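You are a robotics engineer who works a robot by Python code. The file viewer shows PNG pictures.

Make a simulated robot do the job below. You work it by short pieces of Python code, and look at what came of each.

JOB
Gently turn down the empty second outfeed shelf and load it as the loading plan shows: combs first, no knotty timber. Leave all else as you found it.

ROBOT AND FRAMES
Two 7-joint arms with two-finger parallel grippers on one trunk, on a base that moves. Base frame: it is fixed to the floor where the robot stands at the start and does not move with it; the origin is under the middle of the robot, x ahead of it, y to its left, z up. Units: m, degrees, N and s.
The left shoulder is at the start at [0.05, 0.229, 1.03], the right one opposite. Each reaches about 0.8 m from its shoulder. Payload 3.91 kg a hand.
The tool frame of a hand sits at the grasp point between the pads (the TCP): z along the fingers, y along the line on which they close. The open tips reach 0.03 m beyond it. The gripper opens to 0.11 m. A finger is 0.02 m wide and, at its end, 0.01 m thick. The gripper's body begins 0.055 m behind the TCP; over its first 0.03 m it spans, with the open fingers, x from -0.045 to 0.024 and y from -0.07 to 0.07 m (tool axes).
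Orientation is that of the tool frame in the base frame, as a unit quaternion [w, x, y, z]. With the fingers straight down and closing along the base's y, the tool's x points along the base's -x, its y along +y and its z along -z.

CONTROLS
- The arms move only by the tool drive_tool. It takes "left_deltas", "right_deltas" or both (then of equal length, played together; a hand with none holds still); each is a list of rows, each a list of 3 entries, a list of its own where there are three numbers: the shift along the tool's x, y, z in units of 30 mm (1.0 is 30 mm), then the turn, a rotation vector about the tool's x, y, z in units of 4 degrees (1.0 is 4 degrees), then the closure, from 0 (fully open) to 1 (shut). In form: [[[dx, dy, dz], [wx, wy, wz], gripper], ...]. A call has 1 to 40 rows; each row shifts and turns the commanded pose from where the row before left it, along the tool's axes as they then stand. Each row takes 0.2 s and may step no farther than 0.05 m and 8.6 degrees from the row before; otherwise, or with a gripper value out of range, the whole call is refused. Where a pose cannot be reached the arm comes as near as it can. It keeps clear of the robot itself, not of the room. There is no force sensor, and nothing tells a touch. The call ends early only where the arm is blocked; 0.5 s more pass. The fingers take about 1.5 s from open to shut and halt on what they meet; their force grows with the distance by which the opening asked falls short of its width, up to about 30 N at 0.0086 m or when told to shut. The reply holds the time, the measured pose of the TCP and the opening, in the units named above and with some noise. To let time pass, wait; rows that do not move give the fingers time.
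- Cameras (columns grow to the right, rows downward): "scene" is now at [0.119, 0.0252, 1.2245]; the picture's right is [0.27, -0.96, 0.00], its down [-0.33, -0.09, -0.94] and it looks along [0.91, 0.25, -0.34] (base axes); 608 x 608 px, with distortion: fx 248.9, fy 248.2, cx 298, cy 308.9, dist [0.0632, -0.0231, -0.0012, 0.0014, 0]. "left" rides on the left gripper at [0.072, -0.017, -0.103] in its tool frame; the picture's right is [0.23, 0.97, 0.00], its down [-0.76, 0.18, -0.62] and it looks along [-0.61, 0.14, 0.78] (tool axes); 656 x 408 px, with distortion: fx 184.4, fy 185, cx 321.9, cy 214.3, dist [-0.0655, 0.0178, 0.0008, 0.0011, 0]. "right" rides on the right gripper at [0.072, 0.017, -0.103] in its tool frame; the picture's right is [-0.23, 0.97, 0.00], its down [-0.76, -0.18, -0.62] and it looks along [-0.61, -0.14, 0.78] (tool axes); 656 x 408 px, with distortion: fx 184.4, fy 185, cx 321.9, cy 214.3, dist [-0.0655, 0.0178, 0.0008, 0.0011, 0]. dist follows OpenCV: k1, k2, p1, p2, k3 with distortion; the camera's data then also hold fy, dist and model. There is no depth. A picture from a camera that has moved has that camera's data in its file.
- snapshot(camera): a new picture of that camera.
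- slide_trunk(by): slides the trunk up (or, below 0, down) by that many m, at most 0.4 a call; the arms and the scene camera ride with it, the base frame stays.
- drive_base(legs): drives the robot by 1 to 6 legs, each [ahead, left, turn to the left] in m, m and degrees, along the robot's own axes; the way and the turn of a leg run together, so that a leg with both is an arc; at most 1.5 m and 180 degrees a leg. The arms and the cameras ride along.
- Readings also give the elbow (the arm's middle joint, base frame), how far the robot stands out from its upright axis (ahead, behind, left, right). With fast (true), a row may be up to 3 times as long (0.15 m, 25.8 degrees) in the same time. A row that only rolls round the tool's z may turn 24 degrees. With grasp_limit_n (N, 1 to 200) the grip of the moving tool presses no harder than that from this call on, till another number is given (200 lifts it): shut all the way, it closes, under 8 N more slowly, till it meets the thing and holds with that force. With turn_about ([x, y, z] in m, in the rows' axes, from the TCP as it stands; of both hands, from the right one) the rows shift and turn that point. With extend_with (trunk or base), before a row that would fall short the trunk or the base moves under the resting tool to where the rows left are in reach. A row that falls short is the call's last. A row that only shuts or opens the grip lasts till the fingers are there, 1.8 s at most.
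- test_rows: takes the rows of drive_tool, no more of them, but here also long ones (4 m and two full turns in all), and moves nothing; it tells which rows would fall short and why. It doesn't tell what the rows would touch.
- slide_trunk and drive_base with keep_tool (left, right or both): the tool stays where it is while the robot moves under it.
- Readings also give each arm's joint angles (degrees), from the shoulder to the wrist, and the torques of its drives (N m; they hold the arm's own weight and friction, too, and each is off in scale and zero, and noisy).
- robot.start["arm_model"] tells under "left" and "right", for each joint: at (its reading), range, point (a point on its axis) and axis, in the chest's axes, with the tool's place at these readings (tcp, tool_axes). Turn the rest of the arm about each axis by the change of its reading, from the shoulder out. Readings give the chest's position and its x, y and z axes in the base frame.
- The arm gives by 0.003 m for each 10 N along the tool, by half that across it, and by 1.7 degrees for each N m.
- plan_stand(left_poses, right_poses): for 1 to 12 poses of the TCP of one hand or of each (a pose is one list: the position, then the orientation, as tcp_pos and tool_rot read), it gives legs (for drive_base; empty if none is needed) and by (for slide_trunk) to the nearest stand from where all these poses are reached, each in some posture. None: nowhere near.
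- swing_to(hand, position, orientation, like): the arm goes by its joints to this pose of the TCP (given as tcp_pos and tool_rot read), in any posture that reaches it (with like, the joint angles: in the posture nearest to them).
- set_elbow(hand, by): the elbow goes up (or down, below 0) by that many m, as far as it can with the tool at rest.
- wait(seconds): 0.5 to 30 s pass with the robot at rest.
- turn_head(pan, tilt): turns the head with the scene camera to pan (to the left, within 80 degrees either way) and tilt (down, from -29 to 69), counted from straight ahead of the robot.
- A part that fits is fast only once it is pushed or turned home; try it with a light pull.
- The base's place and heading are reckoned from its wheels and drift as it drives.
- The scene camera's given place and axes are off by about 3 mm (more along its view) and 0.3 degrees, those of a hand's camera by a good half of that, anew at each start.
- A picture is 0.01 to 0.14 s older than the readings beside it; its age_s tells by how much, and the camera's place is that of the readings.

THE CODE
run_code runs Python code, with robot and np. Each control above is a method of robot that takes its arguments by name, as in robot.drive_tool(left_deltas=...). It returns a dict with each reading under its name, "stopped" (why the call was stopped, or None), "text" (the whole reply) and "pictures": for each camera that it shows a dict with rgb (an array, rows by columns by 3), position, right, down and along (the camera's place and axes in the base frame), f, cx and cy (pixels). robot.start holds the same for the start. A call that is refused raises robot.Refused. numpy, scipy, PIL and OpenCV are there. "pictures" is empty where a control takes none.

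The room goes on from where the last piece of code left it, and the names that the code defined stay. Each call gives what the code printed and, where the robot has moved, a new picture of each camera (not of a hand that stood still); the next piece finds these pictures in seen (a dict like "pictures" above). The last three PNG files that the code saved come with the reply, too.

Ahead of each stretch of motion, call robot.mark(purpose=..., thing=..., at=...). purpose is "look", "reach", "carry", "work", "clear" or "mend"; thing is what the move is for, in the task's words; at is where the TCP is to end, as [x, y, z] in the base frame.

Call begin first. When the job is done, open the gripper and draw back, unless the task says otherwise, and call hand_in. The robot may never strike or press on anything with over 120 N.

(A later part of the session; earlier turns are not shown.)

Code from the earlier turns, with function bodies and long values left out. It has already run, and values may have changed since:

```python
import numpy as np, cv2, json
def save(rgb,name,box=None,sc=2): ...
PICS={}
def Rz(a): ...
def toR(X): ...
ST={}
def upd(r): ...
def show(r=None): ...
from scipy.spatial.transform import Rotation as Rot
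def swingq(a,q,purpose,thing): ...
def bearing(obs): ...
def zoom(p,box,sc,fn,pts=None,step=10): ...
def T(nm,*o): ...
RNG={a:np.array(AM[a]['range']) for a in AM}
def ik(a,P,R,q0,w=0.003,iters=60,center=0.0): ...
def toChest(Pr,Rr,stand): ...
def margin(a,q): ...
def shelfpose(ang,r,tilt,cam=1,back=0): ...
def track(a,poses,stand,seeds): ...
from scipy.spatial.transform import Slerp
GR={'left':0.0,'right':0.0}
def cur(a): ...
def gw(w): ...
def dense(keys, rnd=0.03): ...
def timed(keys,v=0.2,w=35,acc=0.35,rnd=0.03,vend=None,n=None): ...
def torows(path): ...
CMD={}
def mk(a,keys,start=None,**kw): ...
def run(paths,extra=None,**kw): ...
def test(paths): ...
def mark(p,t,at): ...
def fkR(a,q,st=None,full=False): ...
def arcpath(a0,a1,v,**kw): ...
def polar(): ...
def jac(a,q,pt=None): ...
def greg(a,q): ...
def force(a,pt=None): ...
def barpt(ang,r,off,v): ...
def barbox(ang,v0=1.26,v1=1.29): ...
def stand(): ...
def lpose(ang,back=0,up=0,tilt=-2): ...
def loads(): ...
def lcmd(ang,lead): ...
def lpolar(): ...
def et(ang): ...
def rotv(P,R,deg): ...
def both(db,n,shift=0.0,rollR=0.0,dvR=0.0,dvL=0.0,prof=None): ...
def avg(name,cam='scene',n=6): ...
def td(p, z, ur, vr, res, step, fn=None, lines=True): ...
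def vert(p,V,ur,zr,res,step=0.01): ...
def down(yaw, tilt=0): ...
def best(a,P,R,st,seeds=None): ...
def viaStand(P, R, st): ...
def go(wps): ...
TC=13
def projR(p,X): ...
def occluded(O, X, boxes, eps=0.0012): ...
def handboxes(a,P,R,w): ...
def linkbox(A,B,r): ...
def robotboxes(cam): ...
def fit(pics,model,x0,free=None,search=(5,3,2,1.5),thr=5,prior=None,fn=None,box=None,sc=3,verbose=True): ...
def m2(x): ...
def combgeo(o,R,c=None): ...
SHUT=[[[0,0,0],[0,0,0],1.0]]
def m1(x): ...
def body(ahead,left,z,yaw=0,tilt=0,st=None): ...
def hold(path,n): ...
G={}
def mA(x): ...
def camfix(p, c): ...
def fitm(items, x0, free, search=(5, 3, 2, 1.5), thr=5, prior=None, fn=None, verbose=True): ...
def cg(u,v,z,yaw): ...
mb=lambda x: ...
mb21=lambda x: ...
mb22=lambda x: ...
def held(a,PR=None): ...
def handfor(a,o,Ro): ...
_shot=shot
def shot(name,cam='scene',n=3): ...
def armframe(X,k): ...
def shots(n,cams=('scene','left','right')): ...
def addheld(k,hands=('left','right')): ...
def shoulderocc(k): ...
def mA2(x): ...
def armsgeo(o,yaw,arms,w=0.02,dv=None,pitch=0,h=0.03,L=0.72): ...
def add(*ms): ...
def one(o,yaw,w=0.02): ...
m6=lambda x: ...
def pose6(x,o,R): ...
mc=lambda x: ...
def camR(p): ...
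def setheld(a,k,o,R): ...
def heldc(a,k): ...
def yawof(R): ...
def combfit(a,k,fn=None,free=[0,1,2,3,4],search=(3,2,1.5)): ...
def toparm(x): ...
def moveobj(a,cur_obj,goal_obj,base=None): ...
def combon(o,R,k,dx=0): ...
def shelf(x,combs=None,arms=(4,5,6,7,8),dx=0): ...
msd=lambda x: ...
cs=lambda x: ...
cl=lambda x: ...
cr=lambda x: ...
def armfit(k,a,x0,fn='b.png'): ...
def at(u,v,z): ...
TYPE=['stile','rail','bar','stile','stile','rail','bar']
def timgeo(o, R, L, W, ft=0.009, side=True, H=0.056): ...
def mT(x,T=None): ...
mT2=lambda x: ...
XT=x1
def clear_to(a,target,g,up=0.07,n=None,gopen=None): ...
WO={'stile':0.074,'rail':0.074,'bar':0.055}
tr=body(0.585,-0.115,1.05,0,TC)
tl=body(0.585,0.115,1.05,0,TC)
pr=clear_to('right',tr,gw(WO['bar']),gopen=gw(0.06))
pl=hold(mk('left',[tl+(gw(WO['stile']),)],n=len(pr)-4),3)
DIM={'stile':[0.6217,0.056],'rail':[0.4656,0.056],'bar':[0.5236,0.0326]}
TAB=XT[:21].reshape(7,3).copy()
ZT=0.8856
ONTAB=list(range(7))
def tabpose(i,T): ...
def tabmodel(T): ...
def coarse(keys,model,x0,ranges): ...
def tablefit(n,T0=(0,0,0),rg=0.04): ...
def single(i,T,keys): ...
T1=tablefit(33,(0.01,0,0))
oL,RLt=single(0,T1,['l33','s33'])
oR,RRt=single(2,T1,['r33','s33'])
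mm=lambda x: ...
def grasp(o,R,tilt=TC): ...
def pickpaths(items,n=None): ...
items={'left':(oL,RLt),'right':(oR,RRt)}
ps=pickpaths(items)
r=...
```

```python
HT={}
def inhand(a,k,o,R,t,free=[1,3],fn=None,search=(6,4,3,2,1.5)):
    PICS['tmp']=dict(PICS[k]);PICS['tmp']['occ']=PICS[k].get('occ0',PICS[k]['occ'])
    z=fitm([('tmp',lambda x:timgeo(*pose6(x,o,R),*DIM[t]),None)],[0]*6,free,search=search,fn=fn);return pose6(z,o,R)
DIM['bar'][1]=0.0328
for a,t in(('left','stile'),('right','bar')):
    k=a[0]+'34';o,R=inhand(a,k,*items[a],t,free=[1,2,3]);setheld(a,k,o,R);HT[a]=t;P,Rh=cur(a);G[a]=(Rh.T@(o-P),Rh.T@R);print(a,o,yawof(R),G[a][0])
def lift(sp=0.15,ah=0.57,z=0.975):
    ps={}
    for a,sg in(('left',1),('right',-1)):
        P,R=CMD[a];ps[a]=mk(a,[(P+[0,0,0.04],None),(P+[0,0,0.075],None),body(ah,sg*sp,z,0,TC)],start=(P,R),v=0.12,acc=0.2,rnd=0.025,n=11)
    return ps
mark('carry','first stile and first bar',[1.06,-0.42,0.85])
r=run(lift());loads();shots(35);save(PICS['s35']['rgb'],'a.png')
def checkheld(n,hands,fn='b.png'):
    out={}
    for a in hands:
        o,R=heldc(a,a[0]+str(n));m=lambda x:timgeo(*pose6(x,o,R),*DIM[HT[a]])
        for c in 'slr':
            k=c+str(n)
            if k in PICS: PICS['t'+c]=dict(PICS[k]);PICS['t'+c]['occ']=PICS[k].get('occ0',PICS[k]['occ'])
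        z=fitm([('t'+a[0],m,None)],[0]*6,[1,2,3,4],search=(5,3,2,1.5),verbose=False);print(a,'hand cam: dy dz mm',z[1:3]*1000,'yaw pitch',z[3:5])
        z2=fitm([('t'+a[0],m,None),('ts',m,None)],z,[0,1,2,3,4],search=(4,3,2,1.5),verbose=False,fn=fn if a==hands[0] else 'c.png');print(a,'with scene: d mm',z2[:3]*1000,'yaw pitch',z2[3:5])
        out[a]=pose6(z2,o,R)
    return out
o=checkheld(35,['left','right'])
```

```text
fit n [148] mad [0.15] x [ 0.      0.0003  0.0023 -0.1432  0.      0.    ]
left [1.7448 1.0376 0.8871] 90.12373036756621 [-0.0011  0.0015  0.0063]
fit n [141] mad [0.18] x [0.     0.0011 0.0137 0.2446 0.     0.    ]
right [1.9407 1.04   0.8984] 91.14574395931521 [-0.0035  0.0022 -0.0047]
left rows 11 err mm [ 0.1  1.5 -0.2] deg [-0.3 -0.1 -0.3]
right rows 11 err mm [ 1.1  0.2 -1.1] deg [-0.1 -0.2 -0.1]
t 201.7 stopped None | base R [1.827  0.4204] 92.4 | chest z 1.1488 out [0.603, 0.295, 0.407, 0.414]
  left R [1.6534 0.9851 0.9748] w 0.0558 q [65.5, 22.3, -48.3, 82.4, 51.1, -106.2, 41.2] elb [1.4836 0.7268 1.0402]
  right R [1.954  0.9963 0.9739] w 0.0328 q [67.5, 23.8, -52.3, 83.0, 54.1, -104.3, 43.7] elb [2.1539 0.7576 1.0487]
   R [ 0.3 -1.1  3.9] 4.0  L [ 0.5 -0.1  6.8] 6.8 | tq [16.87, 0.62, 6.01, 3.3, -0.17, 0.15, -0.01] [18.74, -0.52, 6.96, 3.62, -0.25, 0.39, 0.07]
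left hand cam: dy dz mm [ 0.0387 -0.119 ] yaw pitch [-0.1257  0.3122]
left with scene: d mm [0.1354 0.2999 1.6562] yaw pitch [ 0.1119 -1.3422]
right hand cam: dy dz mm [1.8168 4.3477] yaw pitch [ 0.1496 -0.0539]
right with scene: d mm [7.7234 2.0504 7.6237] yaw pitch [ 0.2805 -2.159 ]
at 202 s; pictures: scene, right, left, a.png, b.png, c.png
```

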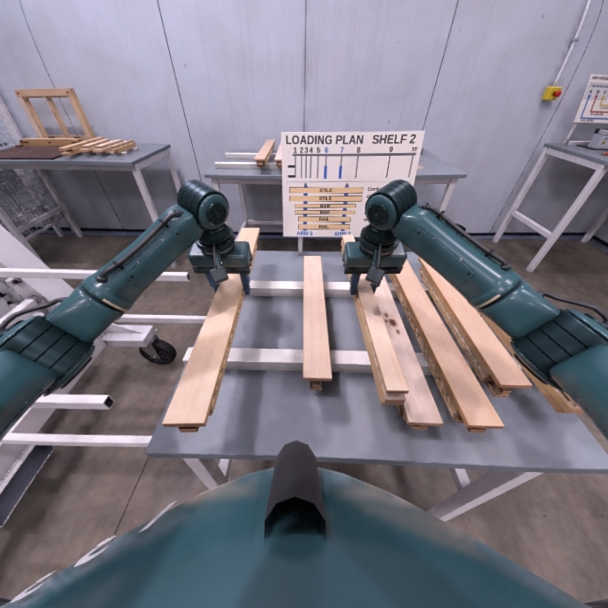

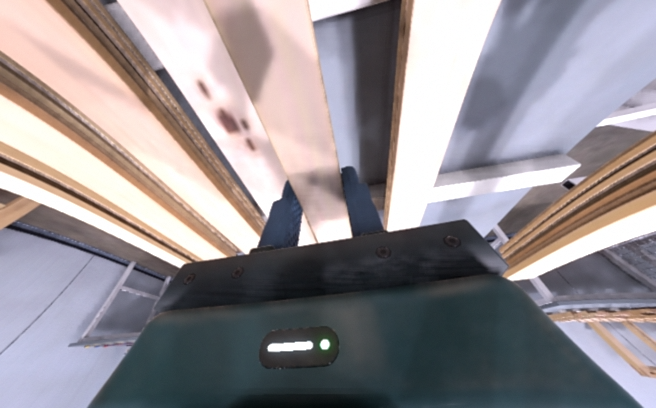

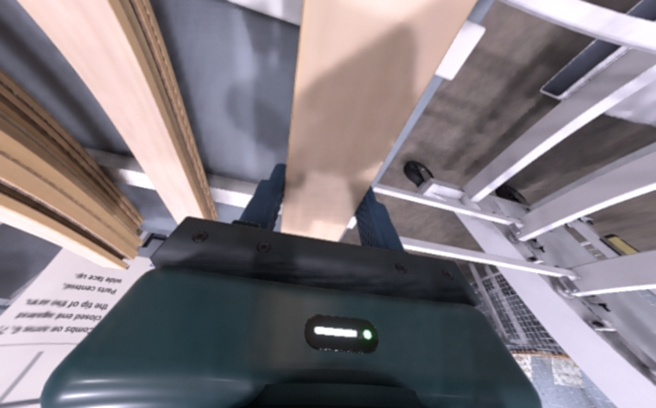

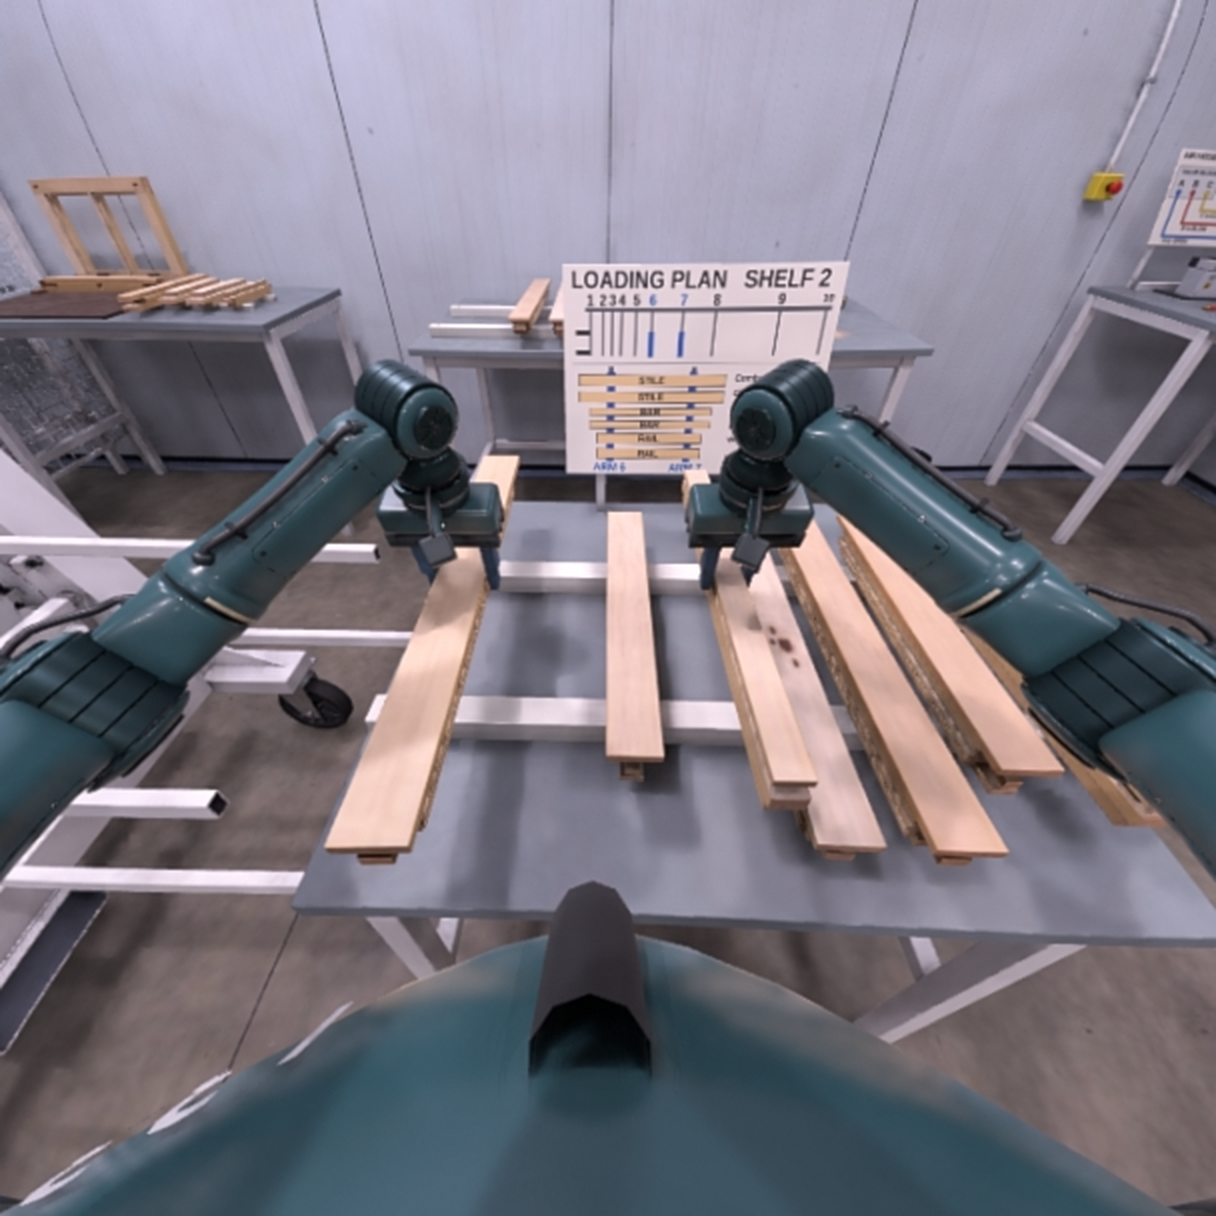

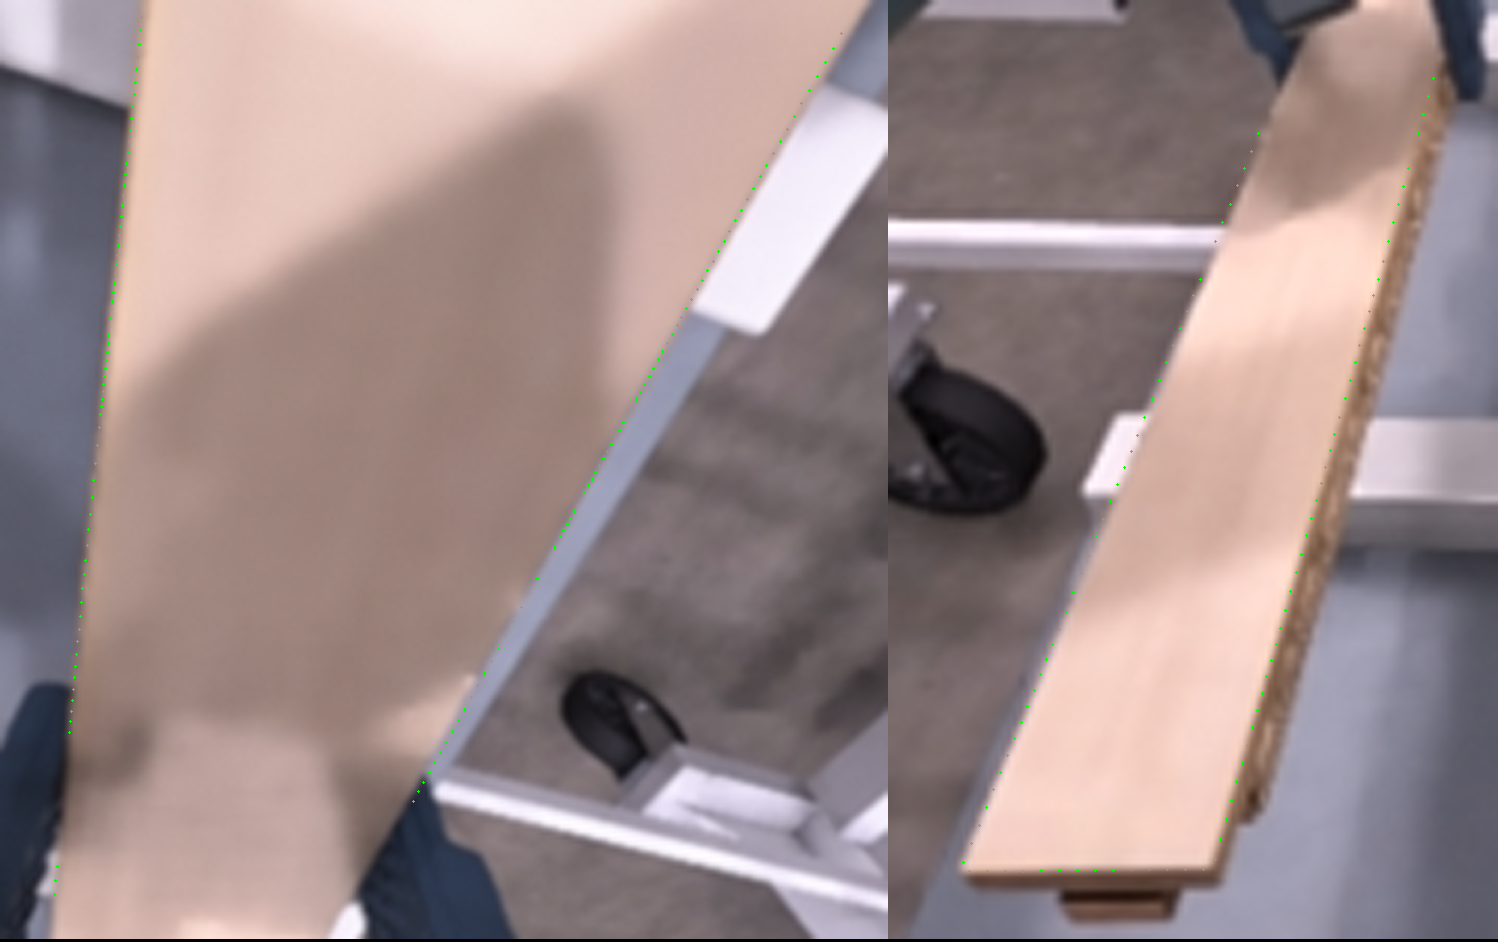

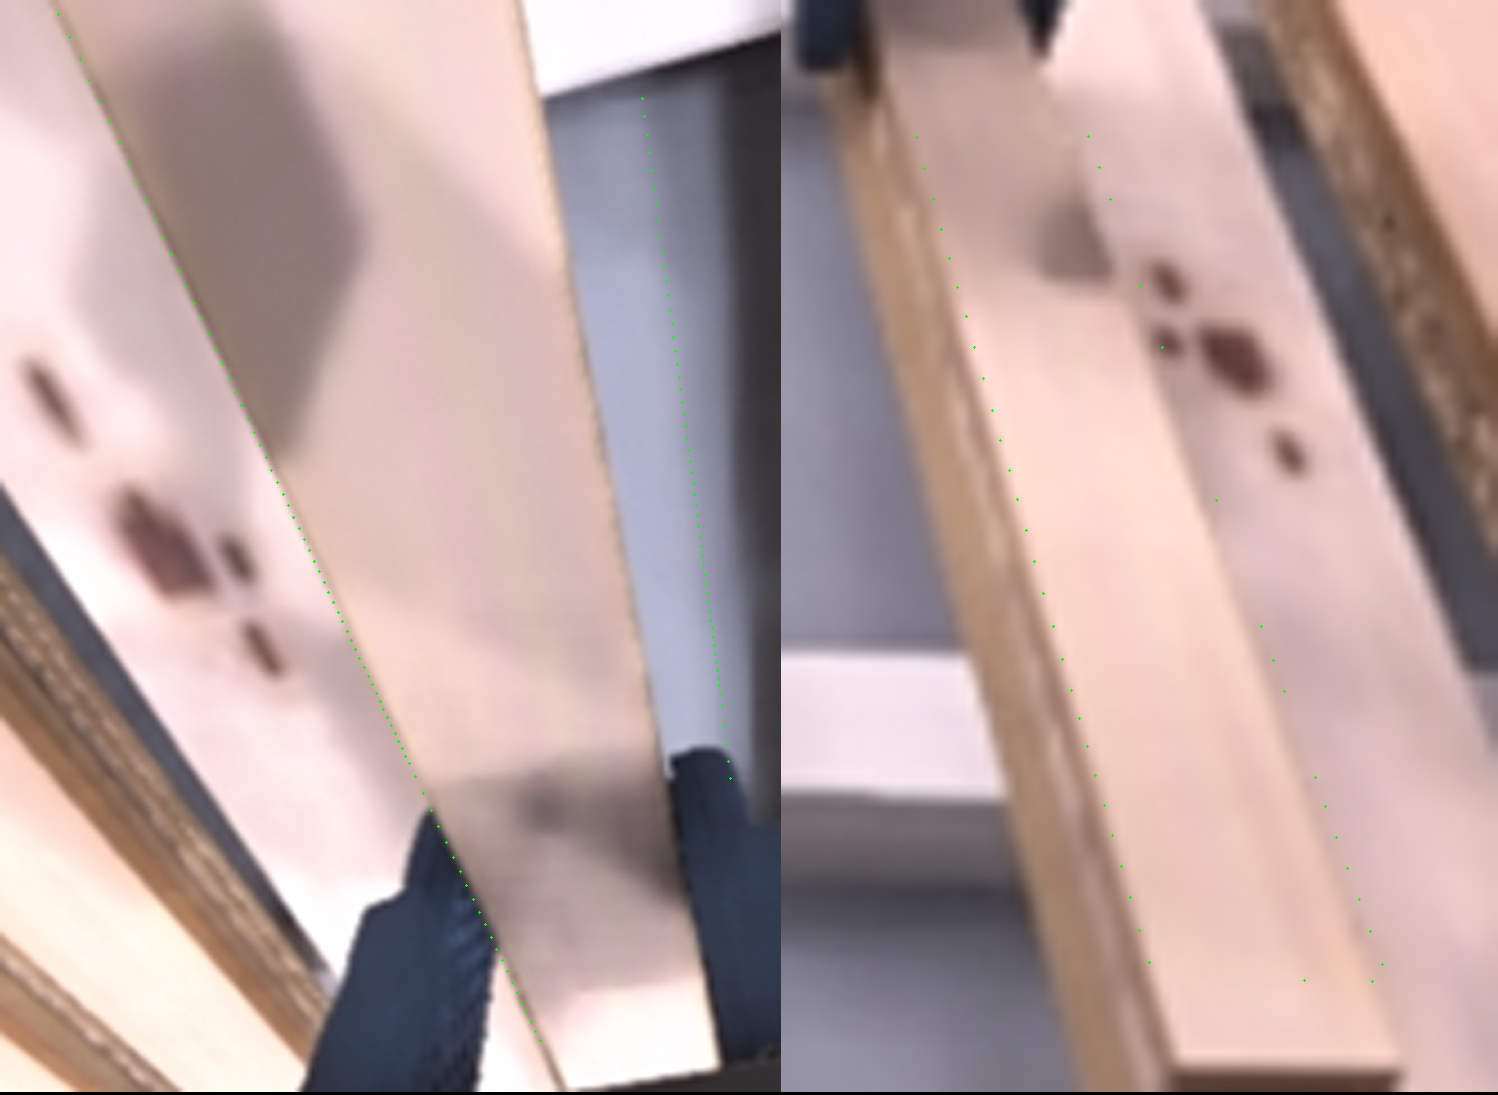

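```python
import inspect
ONTAB=[1,3,4,5,6]
for a in ('left','right'):
    k=a[0]+'34'
    o,R=inhand(a,k,*items[a],HT[a],free=[1,3],search=(4,3,2,1.5),fn='a.png' if a=='right' else 'b.png')
    print(a,o,yawof(R))
    setheld(a,k,o,R)
    P,Rh=PICS[k]['hands'][a];G[a]=(Rh.T@(o-P),Rh.T@R);print(G[a][0])
out=checkheld(35,['right'],fn='c.png')
print(out)
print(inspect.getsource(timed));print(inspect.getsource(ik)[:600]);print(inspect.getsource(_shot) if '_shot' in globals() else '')
```

```text
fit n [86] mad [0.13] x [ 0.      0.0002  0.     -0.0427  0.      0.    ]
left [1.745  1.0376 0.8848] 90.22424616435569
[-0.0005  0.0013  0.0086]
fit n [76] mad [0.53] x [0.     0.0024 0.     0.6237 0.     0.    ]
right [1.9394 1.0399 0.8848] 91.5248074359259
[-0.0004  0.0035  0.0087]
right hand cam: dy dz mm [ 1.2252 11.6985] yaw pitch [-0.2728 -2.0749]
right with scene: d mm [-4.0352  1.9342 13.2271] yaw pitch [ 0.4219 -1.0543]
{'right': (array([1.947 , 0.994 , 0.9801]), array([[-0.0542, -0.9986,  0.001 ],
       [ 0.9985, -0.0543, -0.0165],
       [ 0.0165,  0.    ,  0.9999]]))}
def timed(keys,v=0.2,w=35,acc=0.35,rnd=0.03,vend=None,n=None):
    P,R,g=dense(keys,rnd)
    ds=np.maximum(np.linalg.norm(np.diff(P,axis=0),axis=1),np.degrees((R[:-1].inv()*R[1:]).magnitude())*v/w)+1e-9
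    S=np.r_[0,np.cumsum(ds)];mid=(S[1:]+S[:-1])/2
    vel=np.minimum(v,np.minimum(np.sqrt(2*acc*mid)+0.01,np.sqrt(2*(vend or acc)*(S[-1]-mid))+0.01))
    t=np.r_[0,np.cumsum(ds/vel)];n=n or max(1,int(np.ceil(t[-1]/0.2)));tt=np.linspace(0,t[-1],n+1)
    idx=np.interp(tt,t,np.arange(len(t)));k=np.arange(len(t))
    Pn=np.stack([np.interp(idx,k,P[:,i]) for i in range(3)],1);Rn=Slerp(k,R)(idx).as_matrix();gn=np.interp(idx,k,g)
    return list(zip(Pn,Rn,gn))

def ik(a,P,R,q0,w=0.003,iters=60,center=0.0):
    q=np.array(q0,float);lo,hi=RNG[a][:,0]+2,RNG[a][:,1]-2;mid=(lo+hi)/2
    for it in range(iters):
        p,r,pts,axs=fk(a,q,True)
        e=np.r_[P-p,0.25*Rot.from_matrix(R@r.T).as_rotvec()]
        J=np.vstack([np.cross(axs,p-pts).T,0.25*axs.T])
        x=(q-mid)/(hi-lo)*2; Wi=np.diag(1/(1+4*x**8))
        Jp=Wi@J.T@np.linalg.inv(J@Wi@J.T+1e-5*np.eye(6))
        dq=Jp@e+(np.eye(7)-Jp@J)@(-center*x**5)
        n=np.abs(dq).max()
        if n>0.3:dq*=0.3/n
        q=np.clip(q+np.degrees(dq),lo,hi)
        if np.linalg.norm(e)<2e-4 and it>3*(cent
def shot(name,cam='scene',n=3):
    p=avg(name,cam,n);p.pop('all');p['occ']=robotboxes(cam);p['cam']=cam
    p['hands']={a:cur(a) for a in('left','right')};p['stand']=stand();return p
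at 202 s; pictures: b.png, a.png, c.png
```

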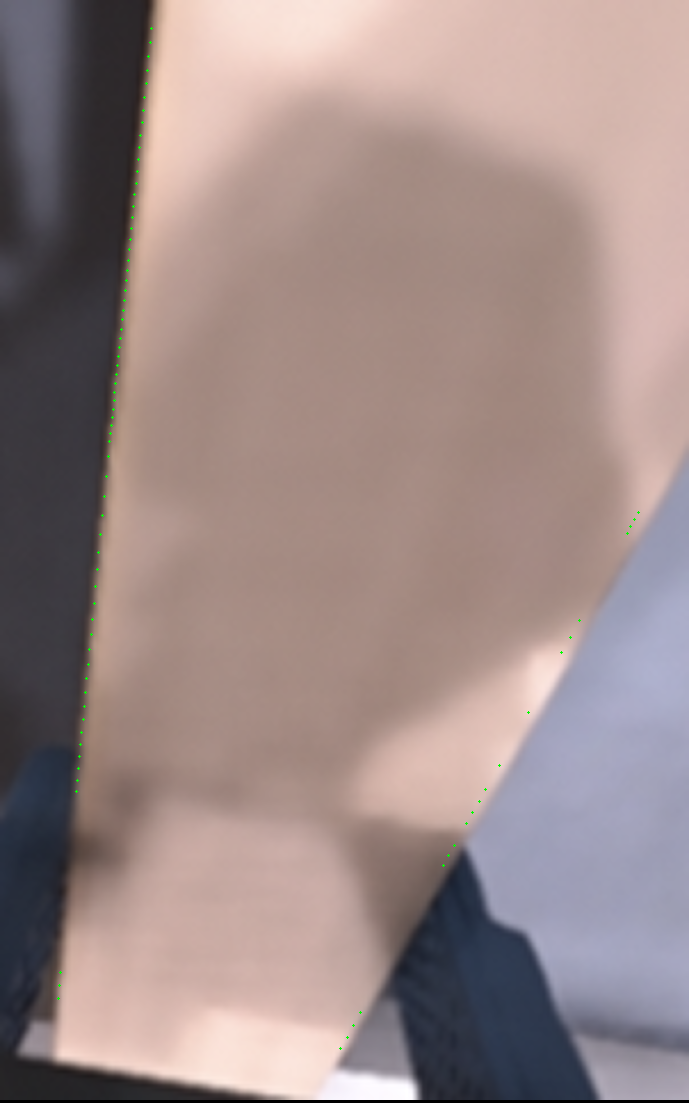

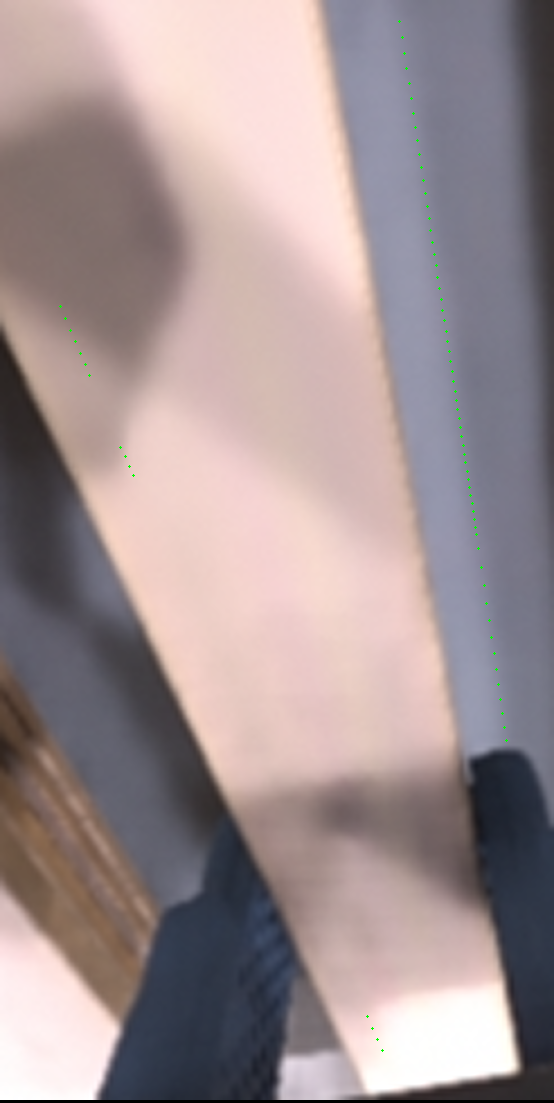

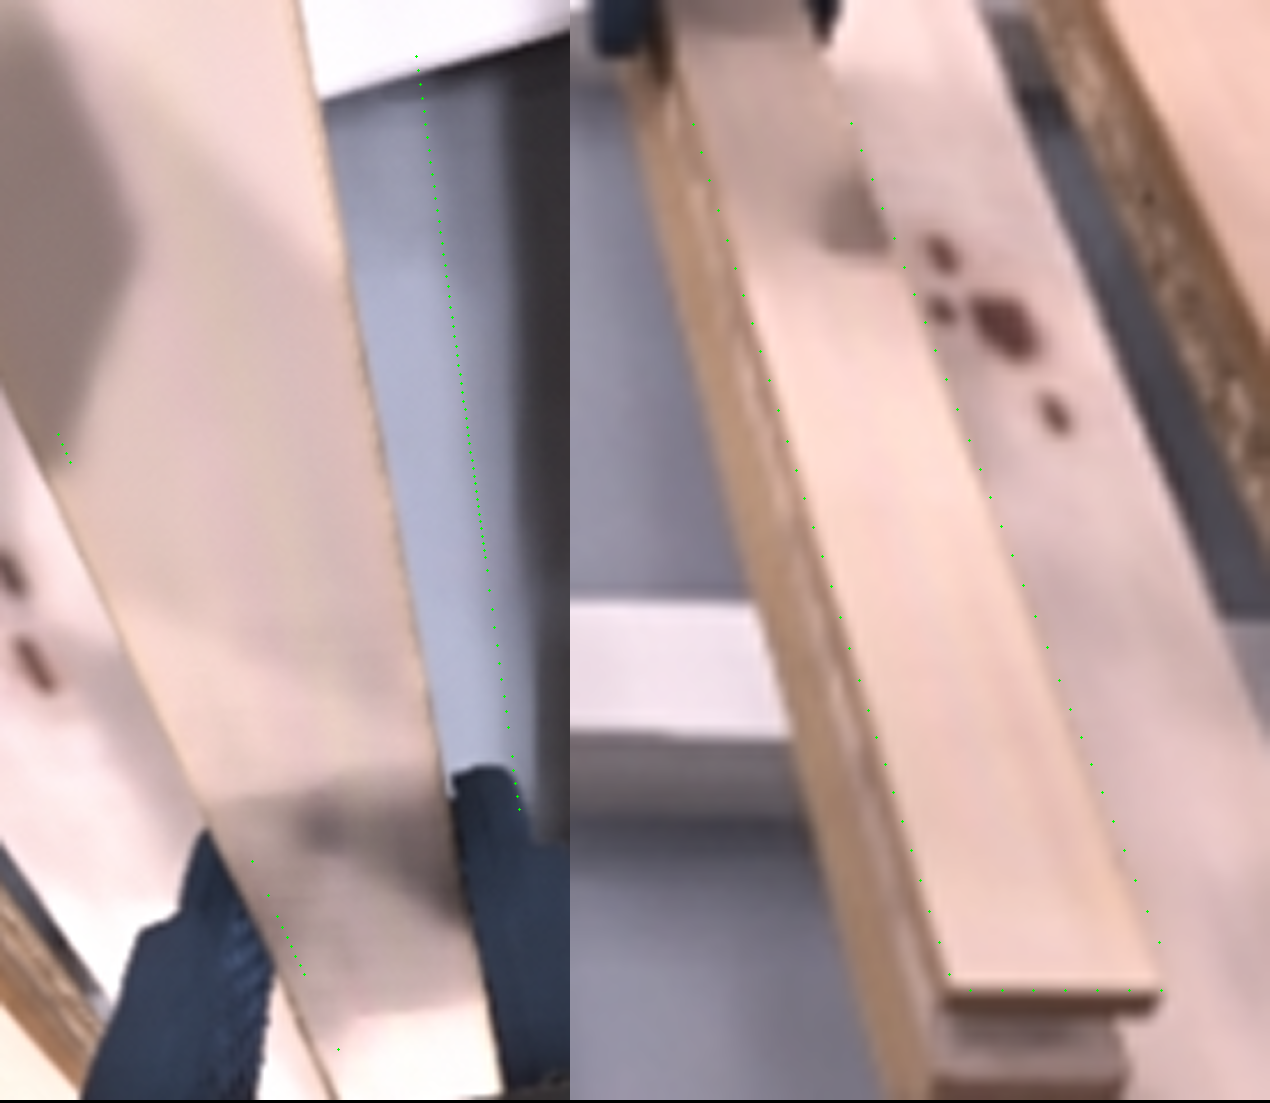

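```python
def inhand(a,k,o,R,t,free=[1,3],fn=None,search=(3,2,1.5)):
    PICS['tmp']=dict(PICS[k]);PICS['tmp']['occ']=PICS[k].get('occ0',PICS[k]['occ'])
    m=lambda x:timgeo(*pose6(x,o,R),*DIM[t])
    z=coarse(['tmp'],m,[0]*6,{1:np.arange(-0.008,0.0081,0.001),3:np.arange(-2,2.1,0.5)});print('coarse',z)
    z=fitm([('tmp',m,None)],z,free,search=search,fn=fn);return pose6(z,o,R)
for a in ('left','right'):
    k=a[0]+'34'
    o,R=inhand(a,k,*items[a],HT[a],fn='a.png' if a=='right' else None)
    print(a,o,yawof(R))
    setheld(a,k,o,R)
    P,Rh=PICS[k]['hands'][a];G[a]=(Rh.T@(o-P),Rh.T@R);print(G[a][0],G[a][1][1])
out=checkheld(35,['right','left'],fn='b.png')
print(out)
```

```text
coarse [0.    0.001 0.    0.5   0.    0.   ]
fit n [86] mad [0.13] x [ 0.      0.0002  0.     -0.0427  0.      0.    ]
left [1.745  1.0376 0.8848] 90.22422371624538
[-0.0005  0.0013  0.0086] [-0.0022  1.      0.    ]
coarse [ 0.    -0.004  0.     0.     0.     0.   ]
fit n [155] mad [0.21] x [ 0.     -0.0041  0.      0.116   0.      0.    ]
right [1.9459 1.0401 0.8848] 91.01711017533984
[-0.0004 -0.003   0.0087] [-0.0025  1.     -0.0032]
right hand cam: dy dz mm [0.7197 1.0462] yaw pitch [ 0.2211 -0.0226]
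right with scene: d mm [4.6529 0.8476 4.3534] yaw pitch [ 0.3132 -2.4497]
left hand cam: dy dz mm [0.2072 2.2153] yaw pitch [-0.2262  0.3124]
left with scene: d mm [0.1366 0.4677 3.9902] yaw pitch [ 0.0112 -1.3425]
{'right': (array([1.9543, 1.003 , 0.9712]), array([[-0.0434, -0.9991,  0.0017],
       [ 0.9983, -0.0435, -0.0409],
       [ 0.0409, -0.0001,  0.9992]])), 'left': (array([1.6508, 0.9884, 0.971 ]), array([[-0.0378, -0.9993, -0.0013],
       [ 0.999 , -0.0377, -0.0185],
       [ 0.0185, -0.0018,  0.9998]]))}
at 202 s; pictures: a.png, b.png, c.png
```

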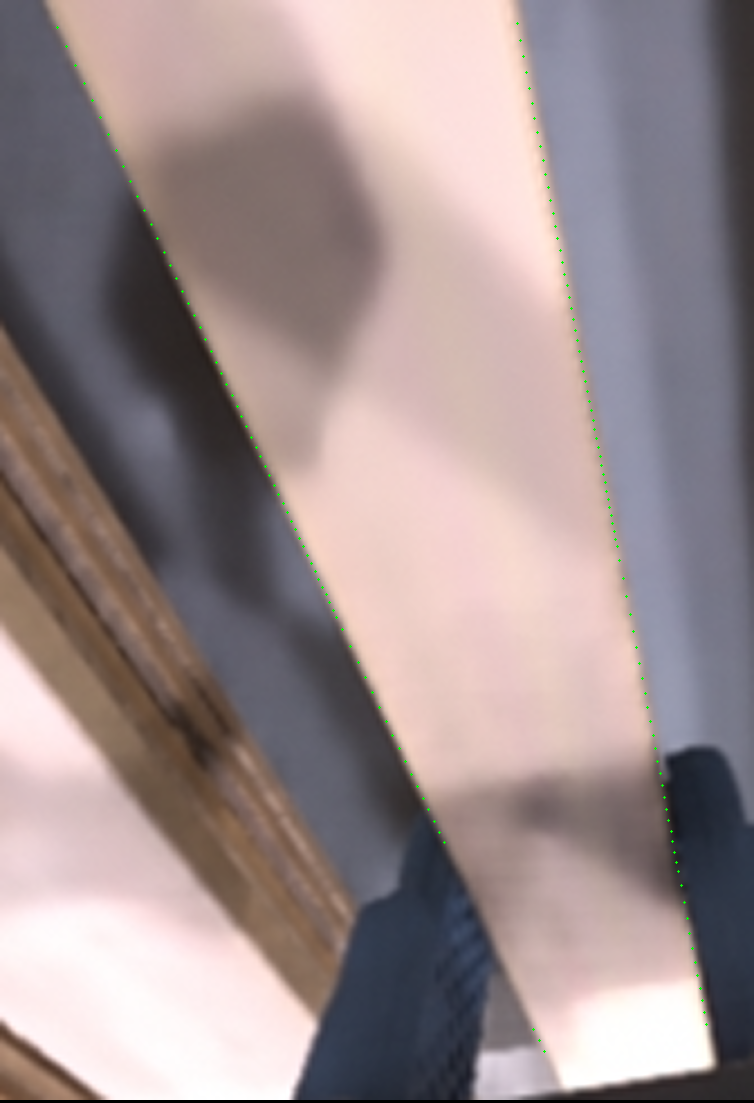

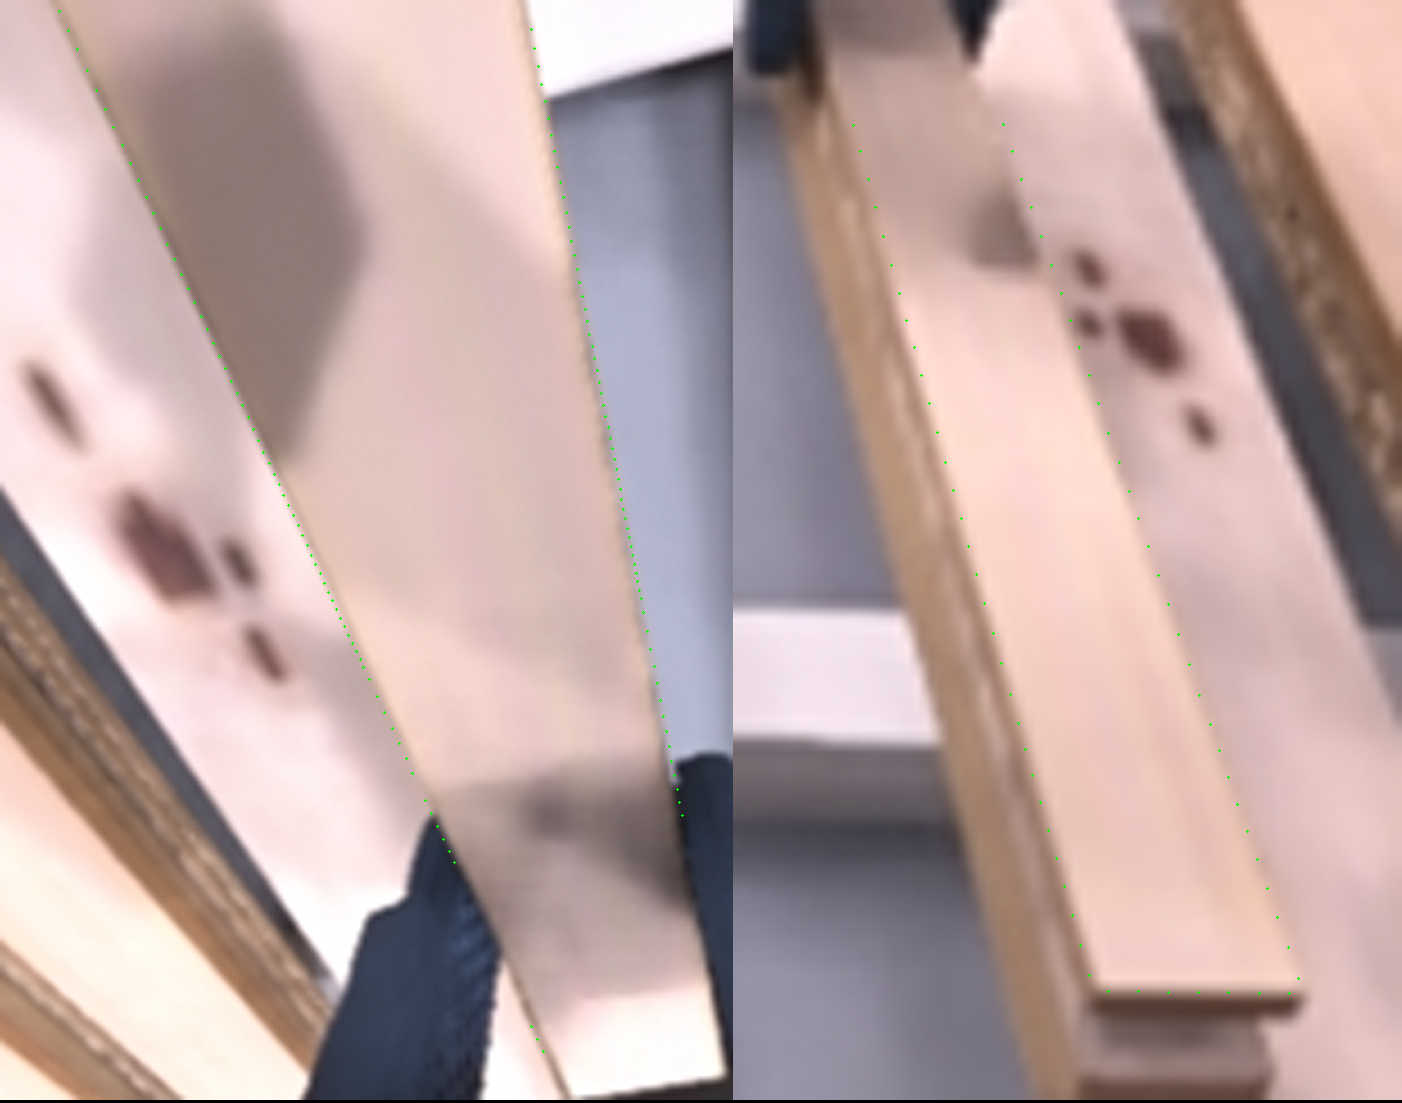

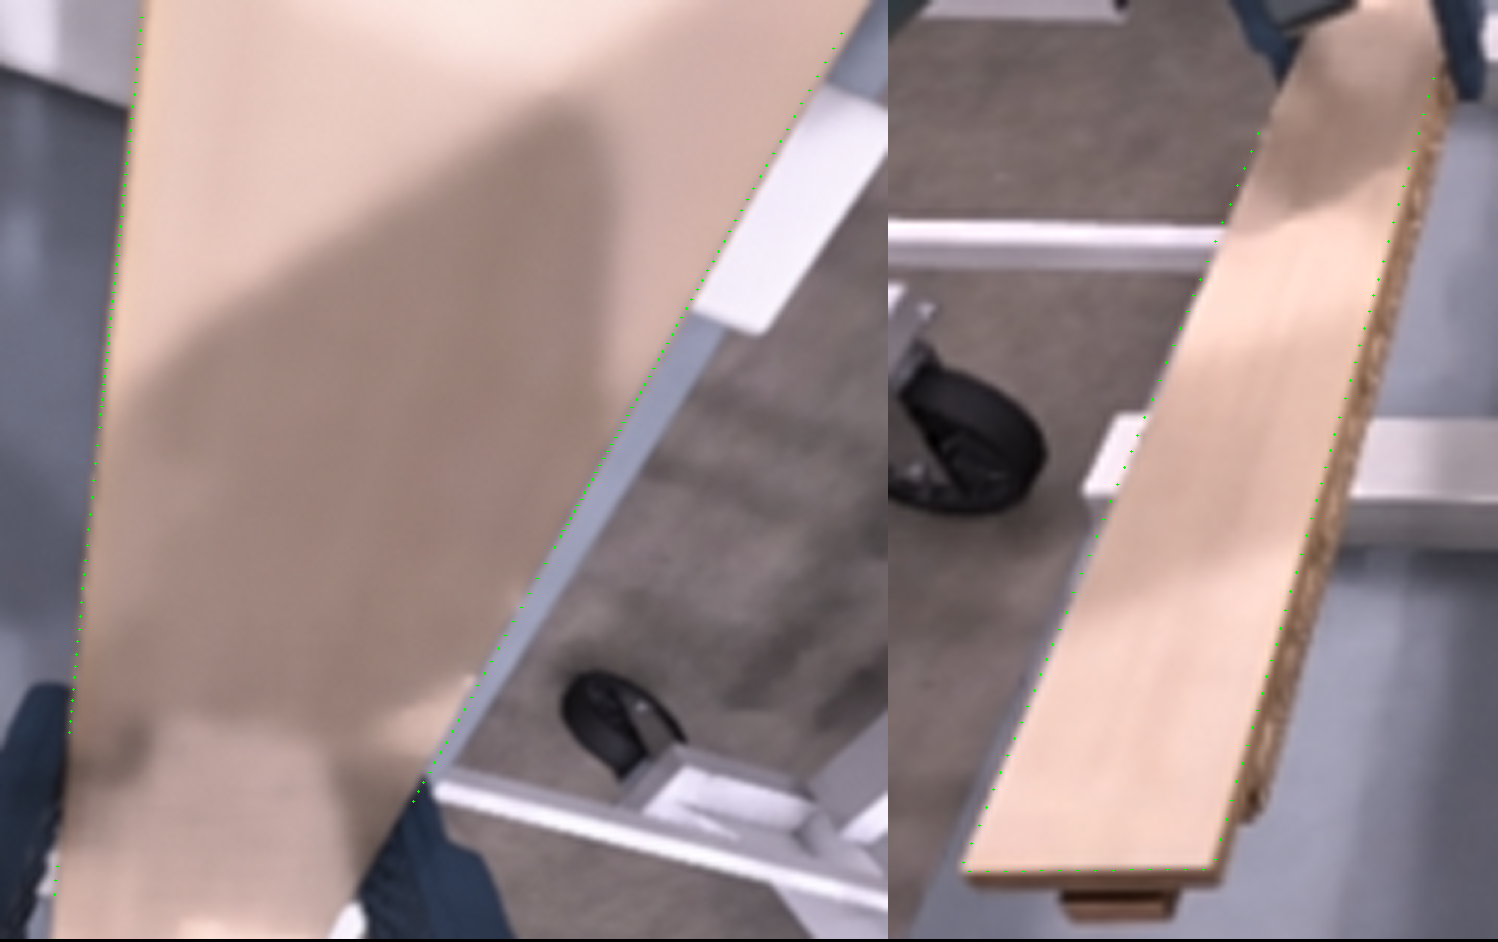

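```python
SL={1:0.0379,2:0.1161,3:0.1868,4:0.25,5:0.3207,6:0.3989}
def slotpose(X,s,flip=False,ztop=0.057):
    o=np.array(X[:3]);R=Rz(np.radians(X[3]));return o+R@[SL[s],0.1727,ztop],R@Rz(np.radians(90 if flip else -90))
X0=[1.387,-0.247,0.774,180.3]
print(RNG['left'].T,RNG['right'].T)
print(ST['left_joint angles'],ST['right_joint angles'],stand())
for h in (130,140,150,160,170):
    for v in(-0.2,-0.24):
        st=(1.78,v,h,1.149)
        o,R=slotpose(X0,5);P,Rg=grasp(o,R)
        q=best('left',P,Rg,st,[ST['left_joint angles']]);q2=best('left',P+[0,0,0.09],Rg,st,[ST['left_joint angles']])
        print('L',h,v,q,q2, None if q is None else np.round(fkR('left',q,st,True)[2][3],3))
for h in (190,200,210,220,230):
    for v in(-0.16,-0.22):
        st=(1.78,v,h,1.149)
        o,R=slotpose(X0,4,True);P,Rg=grasp(o,R)
        q=best('right',P,Rg,st,[ST['right_joint angles']]);q2=best('right',P+[0,0,0.09],Rg,st,[ST['right_joint angles']])
        print('R',h,v,q,q2, None if q is None else np.round(fkR('right',q,st,True)[2][3],3))
```

```text
[[ -66.  -23. -147.    2. -164. -115. -172.]
 [ 170.  147.  147.  144.  164.  115.  172.]] [[ -66.  -23. -147.    2. -164. -115. -172.]
 [ 170.  147.  147.  144.  164.  115.  172.]]
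[65.5, 22.3, -48.3, 82.4, 51.1, -106.2, 41.2] [67.5, 23.8, -52.3, 83.0, 54.1, -104.3, 43.7] (np.float64(1.8294709992233267), np.float64(0.42199885426479755), np.float64(92.4), np.float64(1.1488))
L 130 -0.2 [29, 95, -65, 62, 127, -59, -85] [38, 102, -61, 67, 122, -71, -79] [ 1.333 -0.506  1.161]
L 130 -0.24 [20, 93, -52, 66, 121, -59, -77] [31, 101, -52, 71, 119, -70, -72] [ 1.327 -0.54   1.154]
L 140 -0.2 [27, 72, -26, 57, 89, -80, -76] [34, 78, -25, 62, 90, -89, -72] [ 1.358 -0.526  1.064]
L 140 -0.24 [31, 70, -29, 60, 86, -80, -70] [40, 75, -30, 65, 87, -90, -66] [ 1.352 -0.556  1.059]
L 150 -0.2 [52, 56, -40, 46, 77, -85, -79] [61, 61, -44, 53, 79, -94, -73] [ 1.364 -0.513  1.048]
L 150 -0.24 [53, 53, -41, 49, 75, -85, -73] [63, 58, -46, 56, 79, -93, -68] [ 1.358 -0.538  1.042]
L 160 -0.2 [68, 35, -48, 25, 70, -84, -87] [74, 41, -53, 36, 74, -93, -79] [ 1.365 -0.469  1.063]
L 160 -0.24 [67, 33, -49, 28, 70, -84, -81] [74, 39, -54, 39, 74, -93, -74] [ 1.364 -0.499  1.056]
L 170 -0.2 None None None
L 170 -0.24 None None None
R 190 -0.16 None None None
R 190 -0.22 None None None
R 200 -0.16 None None None
R 200 -0.22 None None None
R 210 -0.16 None None None
R 210 -0.22 [70, 9, -57, 31, 64, -77, -44] [76, 13, -59, 40, 68, -87, -38] [ 1.352 -0.166  1.054]
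R 220 -0.16 [68, 16, -55, 35, 63, -78, -38] [75, 20, -57, 43, 67, -87, -33] [ 1.332 -0.146  1.046]
R 220 -0.22 [62, 29, -54, 55, 66, -81, -33] [70, 33, -57, 61, 71, -89, -29] [ 1.314 -0.134  1.028]
R 230 -0.16 [59, 36, -52, 56, 66, -80, -29] [69, 39, -54, 62, 71, -89, -25] [ 1.295 -0.118  1.026]
R 230 -0.22 [53, 47, -49, 70, 69, -80, -27] [62, 50, -51, 75, 74, -89, -24] [ 1.287 -0.114  1.026]
at 202 s; pictures: none, as the robot has not moved
```

```python
o,R=slotpose(X0,5);Pg,Rg=grasp(o,R)
mark('carry','first stile to its slot in the combs',Pg)
upd(robot.turn_head(pan=45,tilt=38))
r=go([(1.855,0.10,118),(1.785,-0.22,148)])
shots(36)
save(PICS['s36']['rgb'],'a.png',sc=2)
```

```text
t 208.0 stopped None | base R [ 1.7858 -0.2001] 147.3 | chest z 1.1488 out [0.603, 0.295, 0.407, 0.414]
  left R [ 1.2228 -0.0201  0.9748] w 0.0558 q [65.5, 22.3, -48.3, 82.4, 51.1, -106.2, 41.2] elb [ 1.3369 -0.3073  1.0401]
  right R [1.3878 0.233  0.9748] w 0.0328 q [67.6, 23.8, -52.3, 83.0, 54.1, -104.4, 43.8] elb [1.6971 0.259  1.0492]
at 208 s; pictures: scene, right, left, a.png
```

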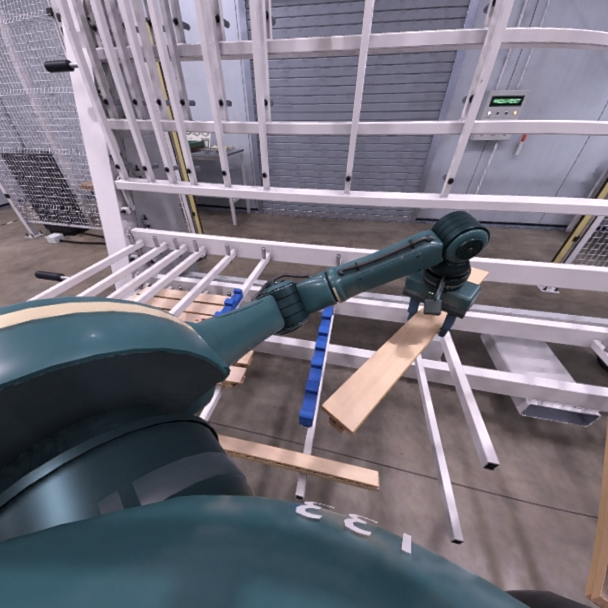

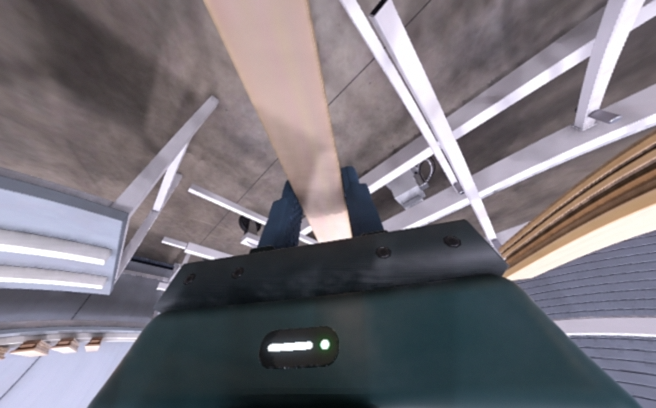

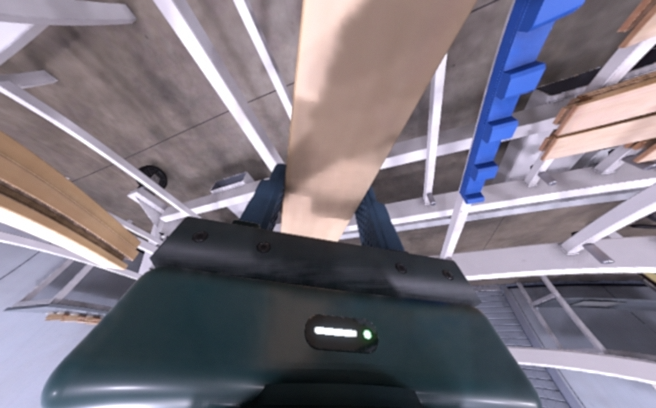

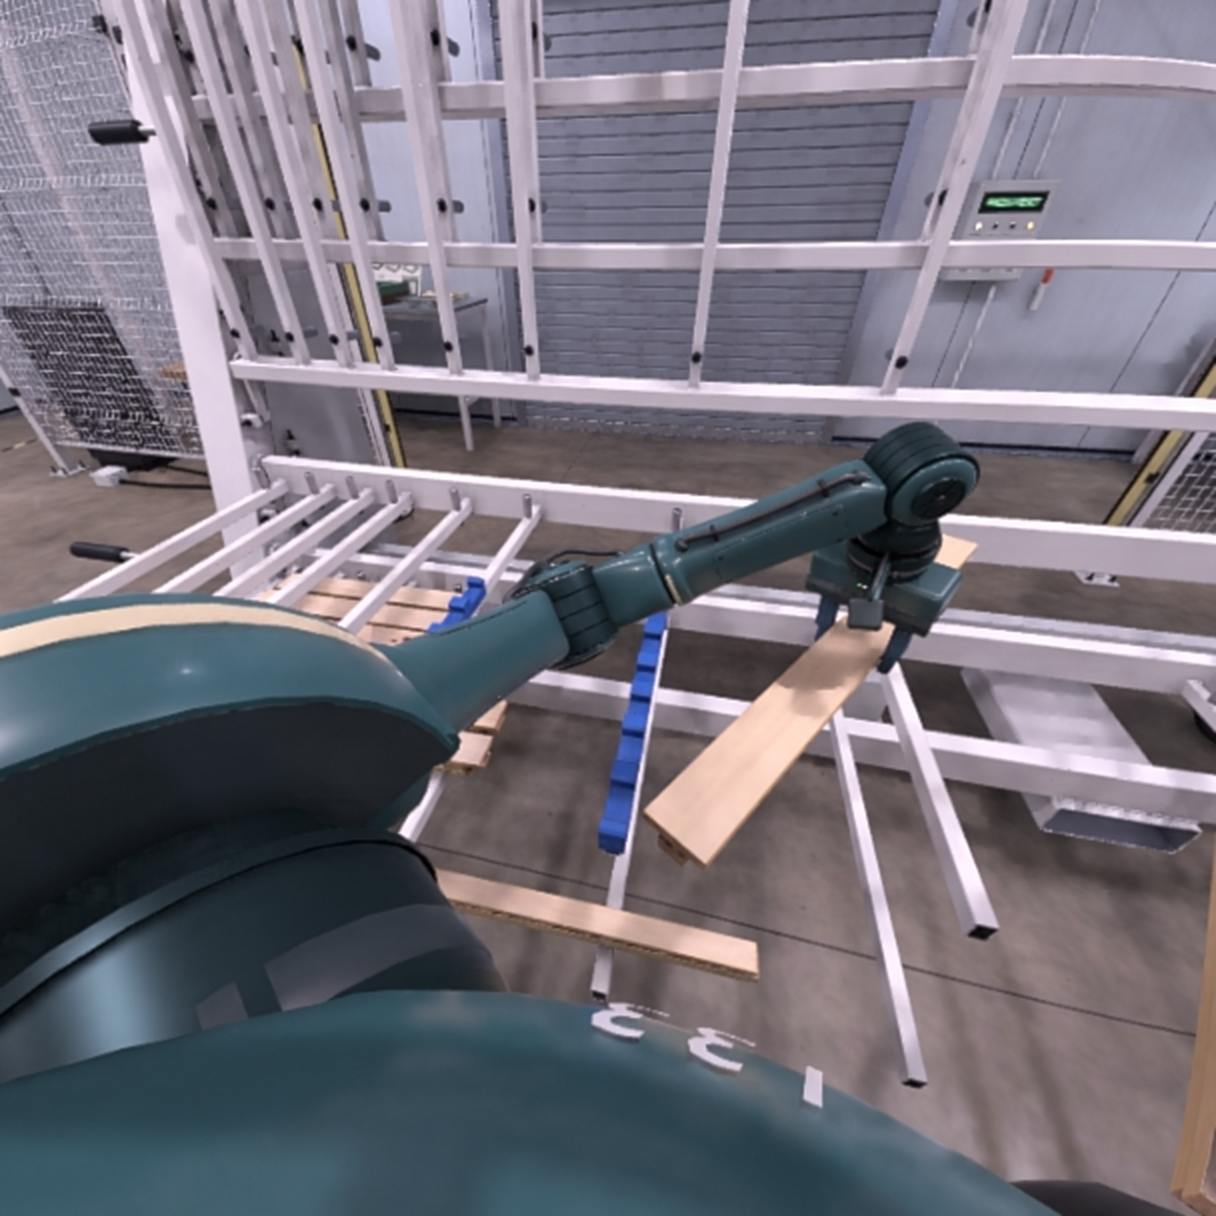

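```python
HOLD=['left','right']
def addtim(n,cams='slr'):
    for c in cams:
        k=c+str(n)
        if k not in PICS: continue
        p=PICS[k];p['occ0']=p.get('occ0',p['occ']);p['occ']=list(p['occ0'])
        for a in HOLD:
            o,R=heldc(a,a[0]+str(n)) if a[0]+str(n) in PICS else held(a,p['hands'][a]);L,W=DIM[HT[a]];e=0.002 if c==a[0] else 0.006
            p['occ'].append((o,R,[-L/2-e,-W/2-e,-0.052-e],[L/2+e,W/2+e,e]))
addtim(36)
shoulderocc('s36')
Xc=coarse(['s36','l36'],shelf,X0,{0:np.arange(-0.03,0.031,0.005),1:np.arange(-0.03,0.031,0.005),3:[-0.8,0,0.8]});print(Xc)
Xs=fitm([('s36',shelf,None)],Xc,[0,1,3],search=(4,3,2,1.5))
Xl=fitm([('l36',shelf,None)],Xc,[0,1,3],search=(4,3,2,1.5))
Xb=fitm([('s36',shelf,None),('l36',shelf,None)],Xc,[0,1,2,3],search=(4,3,2,1.5),fn='a.png')
```

```text
[  1.392  -0.247   0.774 180.3  ]
fit n [68] mad [0.11] x [  1.7502  -0.2491   0.774  179.8718]
fit n [643] mad [0.29] x [  1.3927  -0.2482   0.774  179.7957]
fit n [88, 644] mad [0.24, 0.3] x [  1.3927  -0.2482   0.7741 179.7909]
at 208 s; pictures: a.png
```

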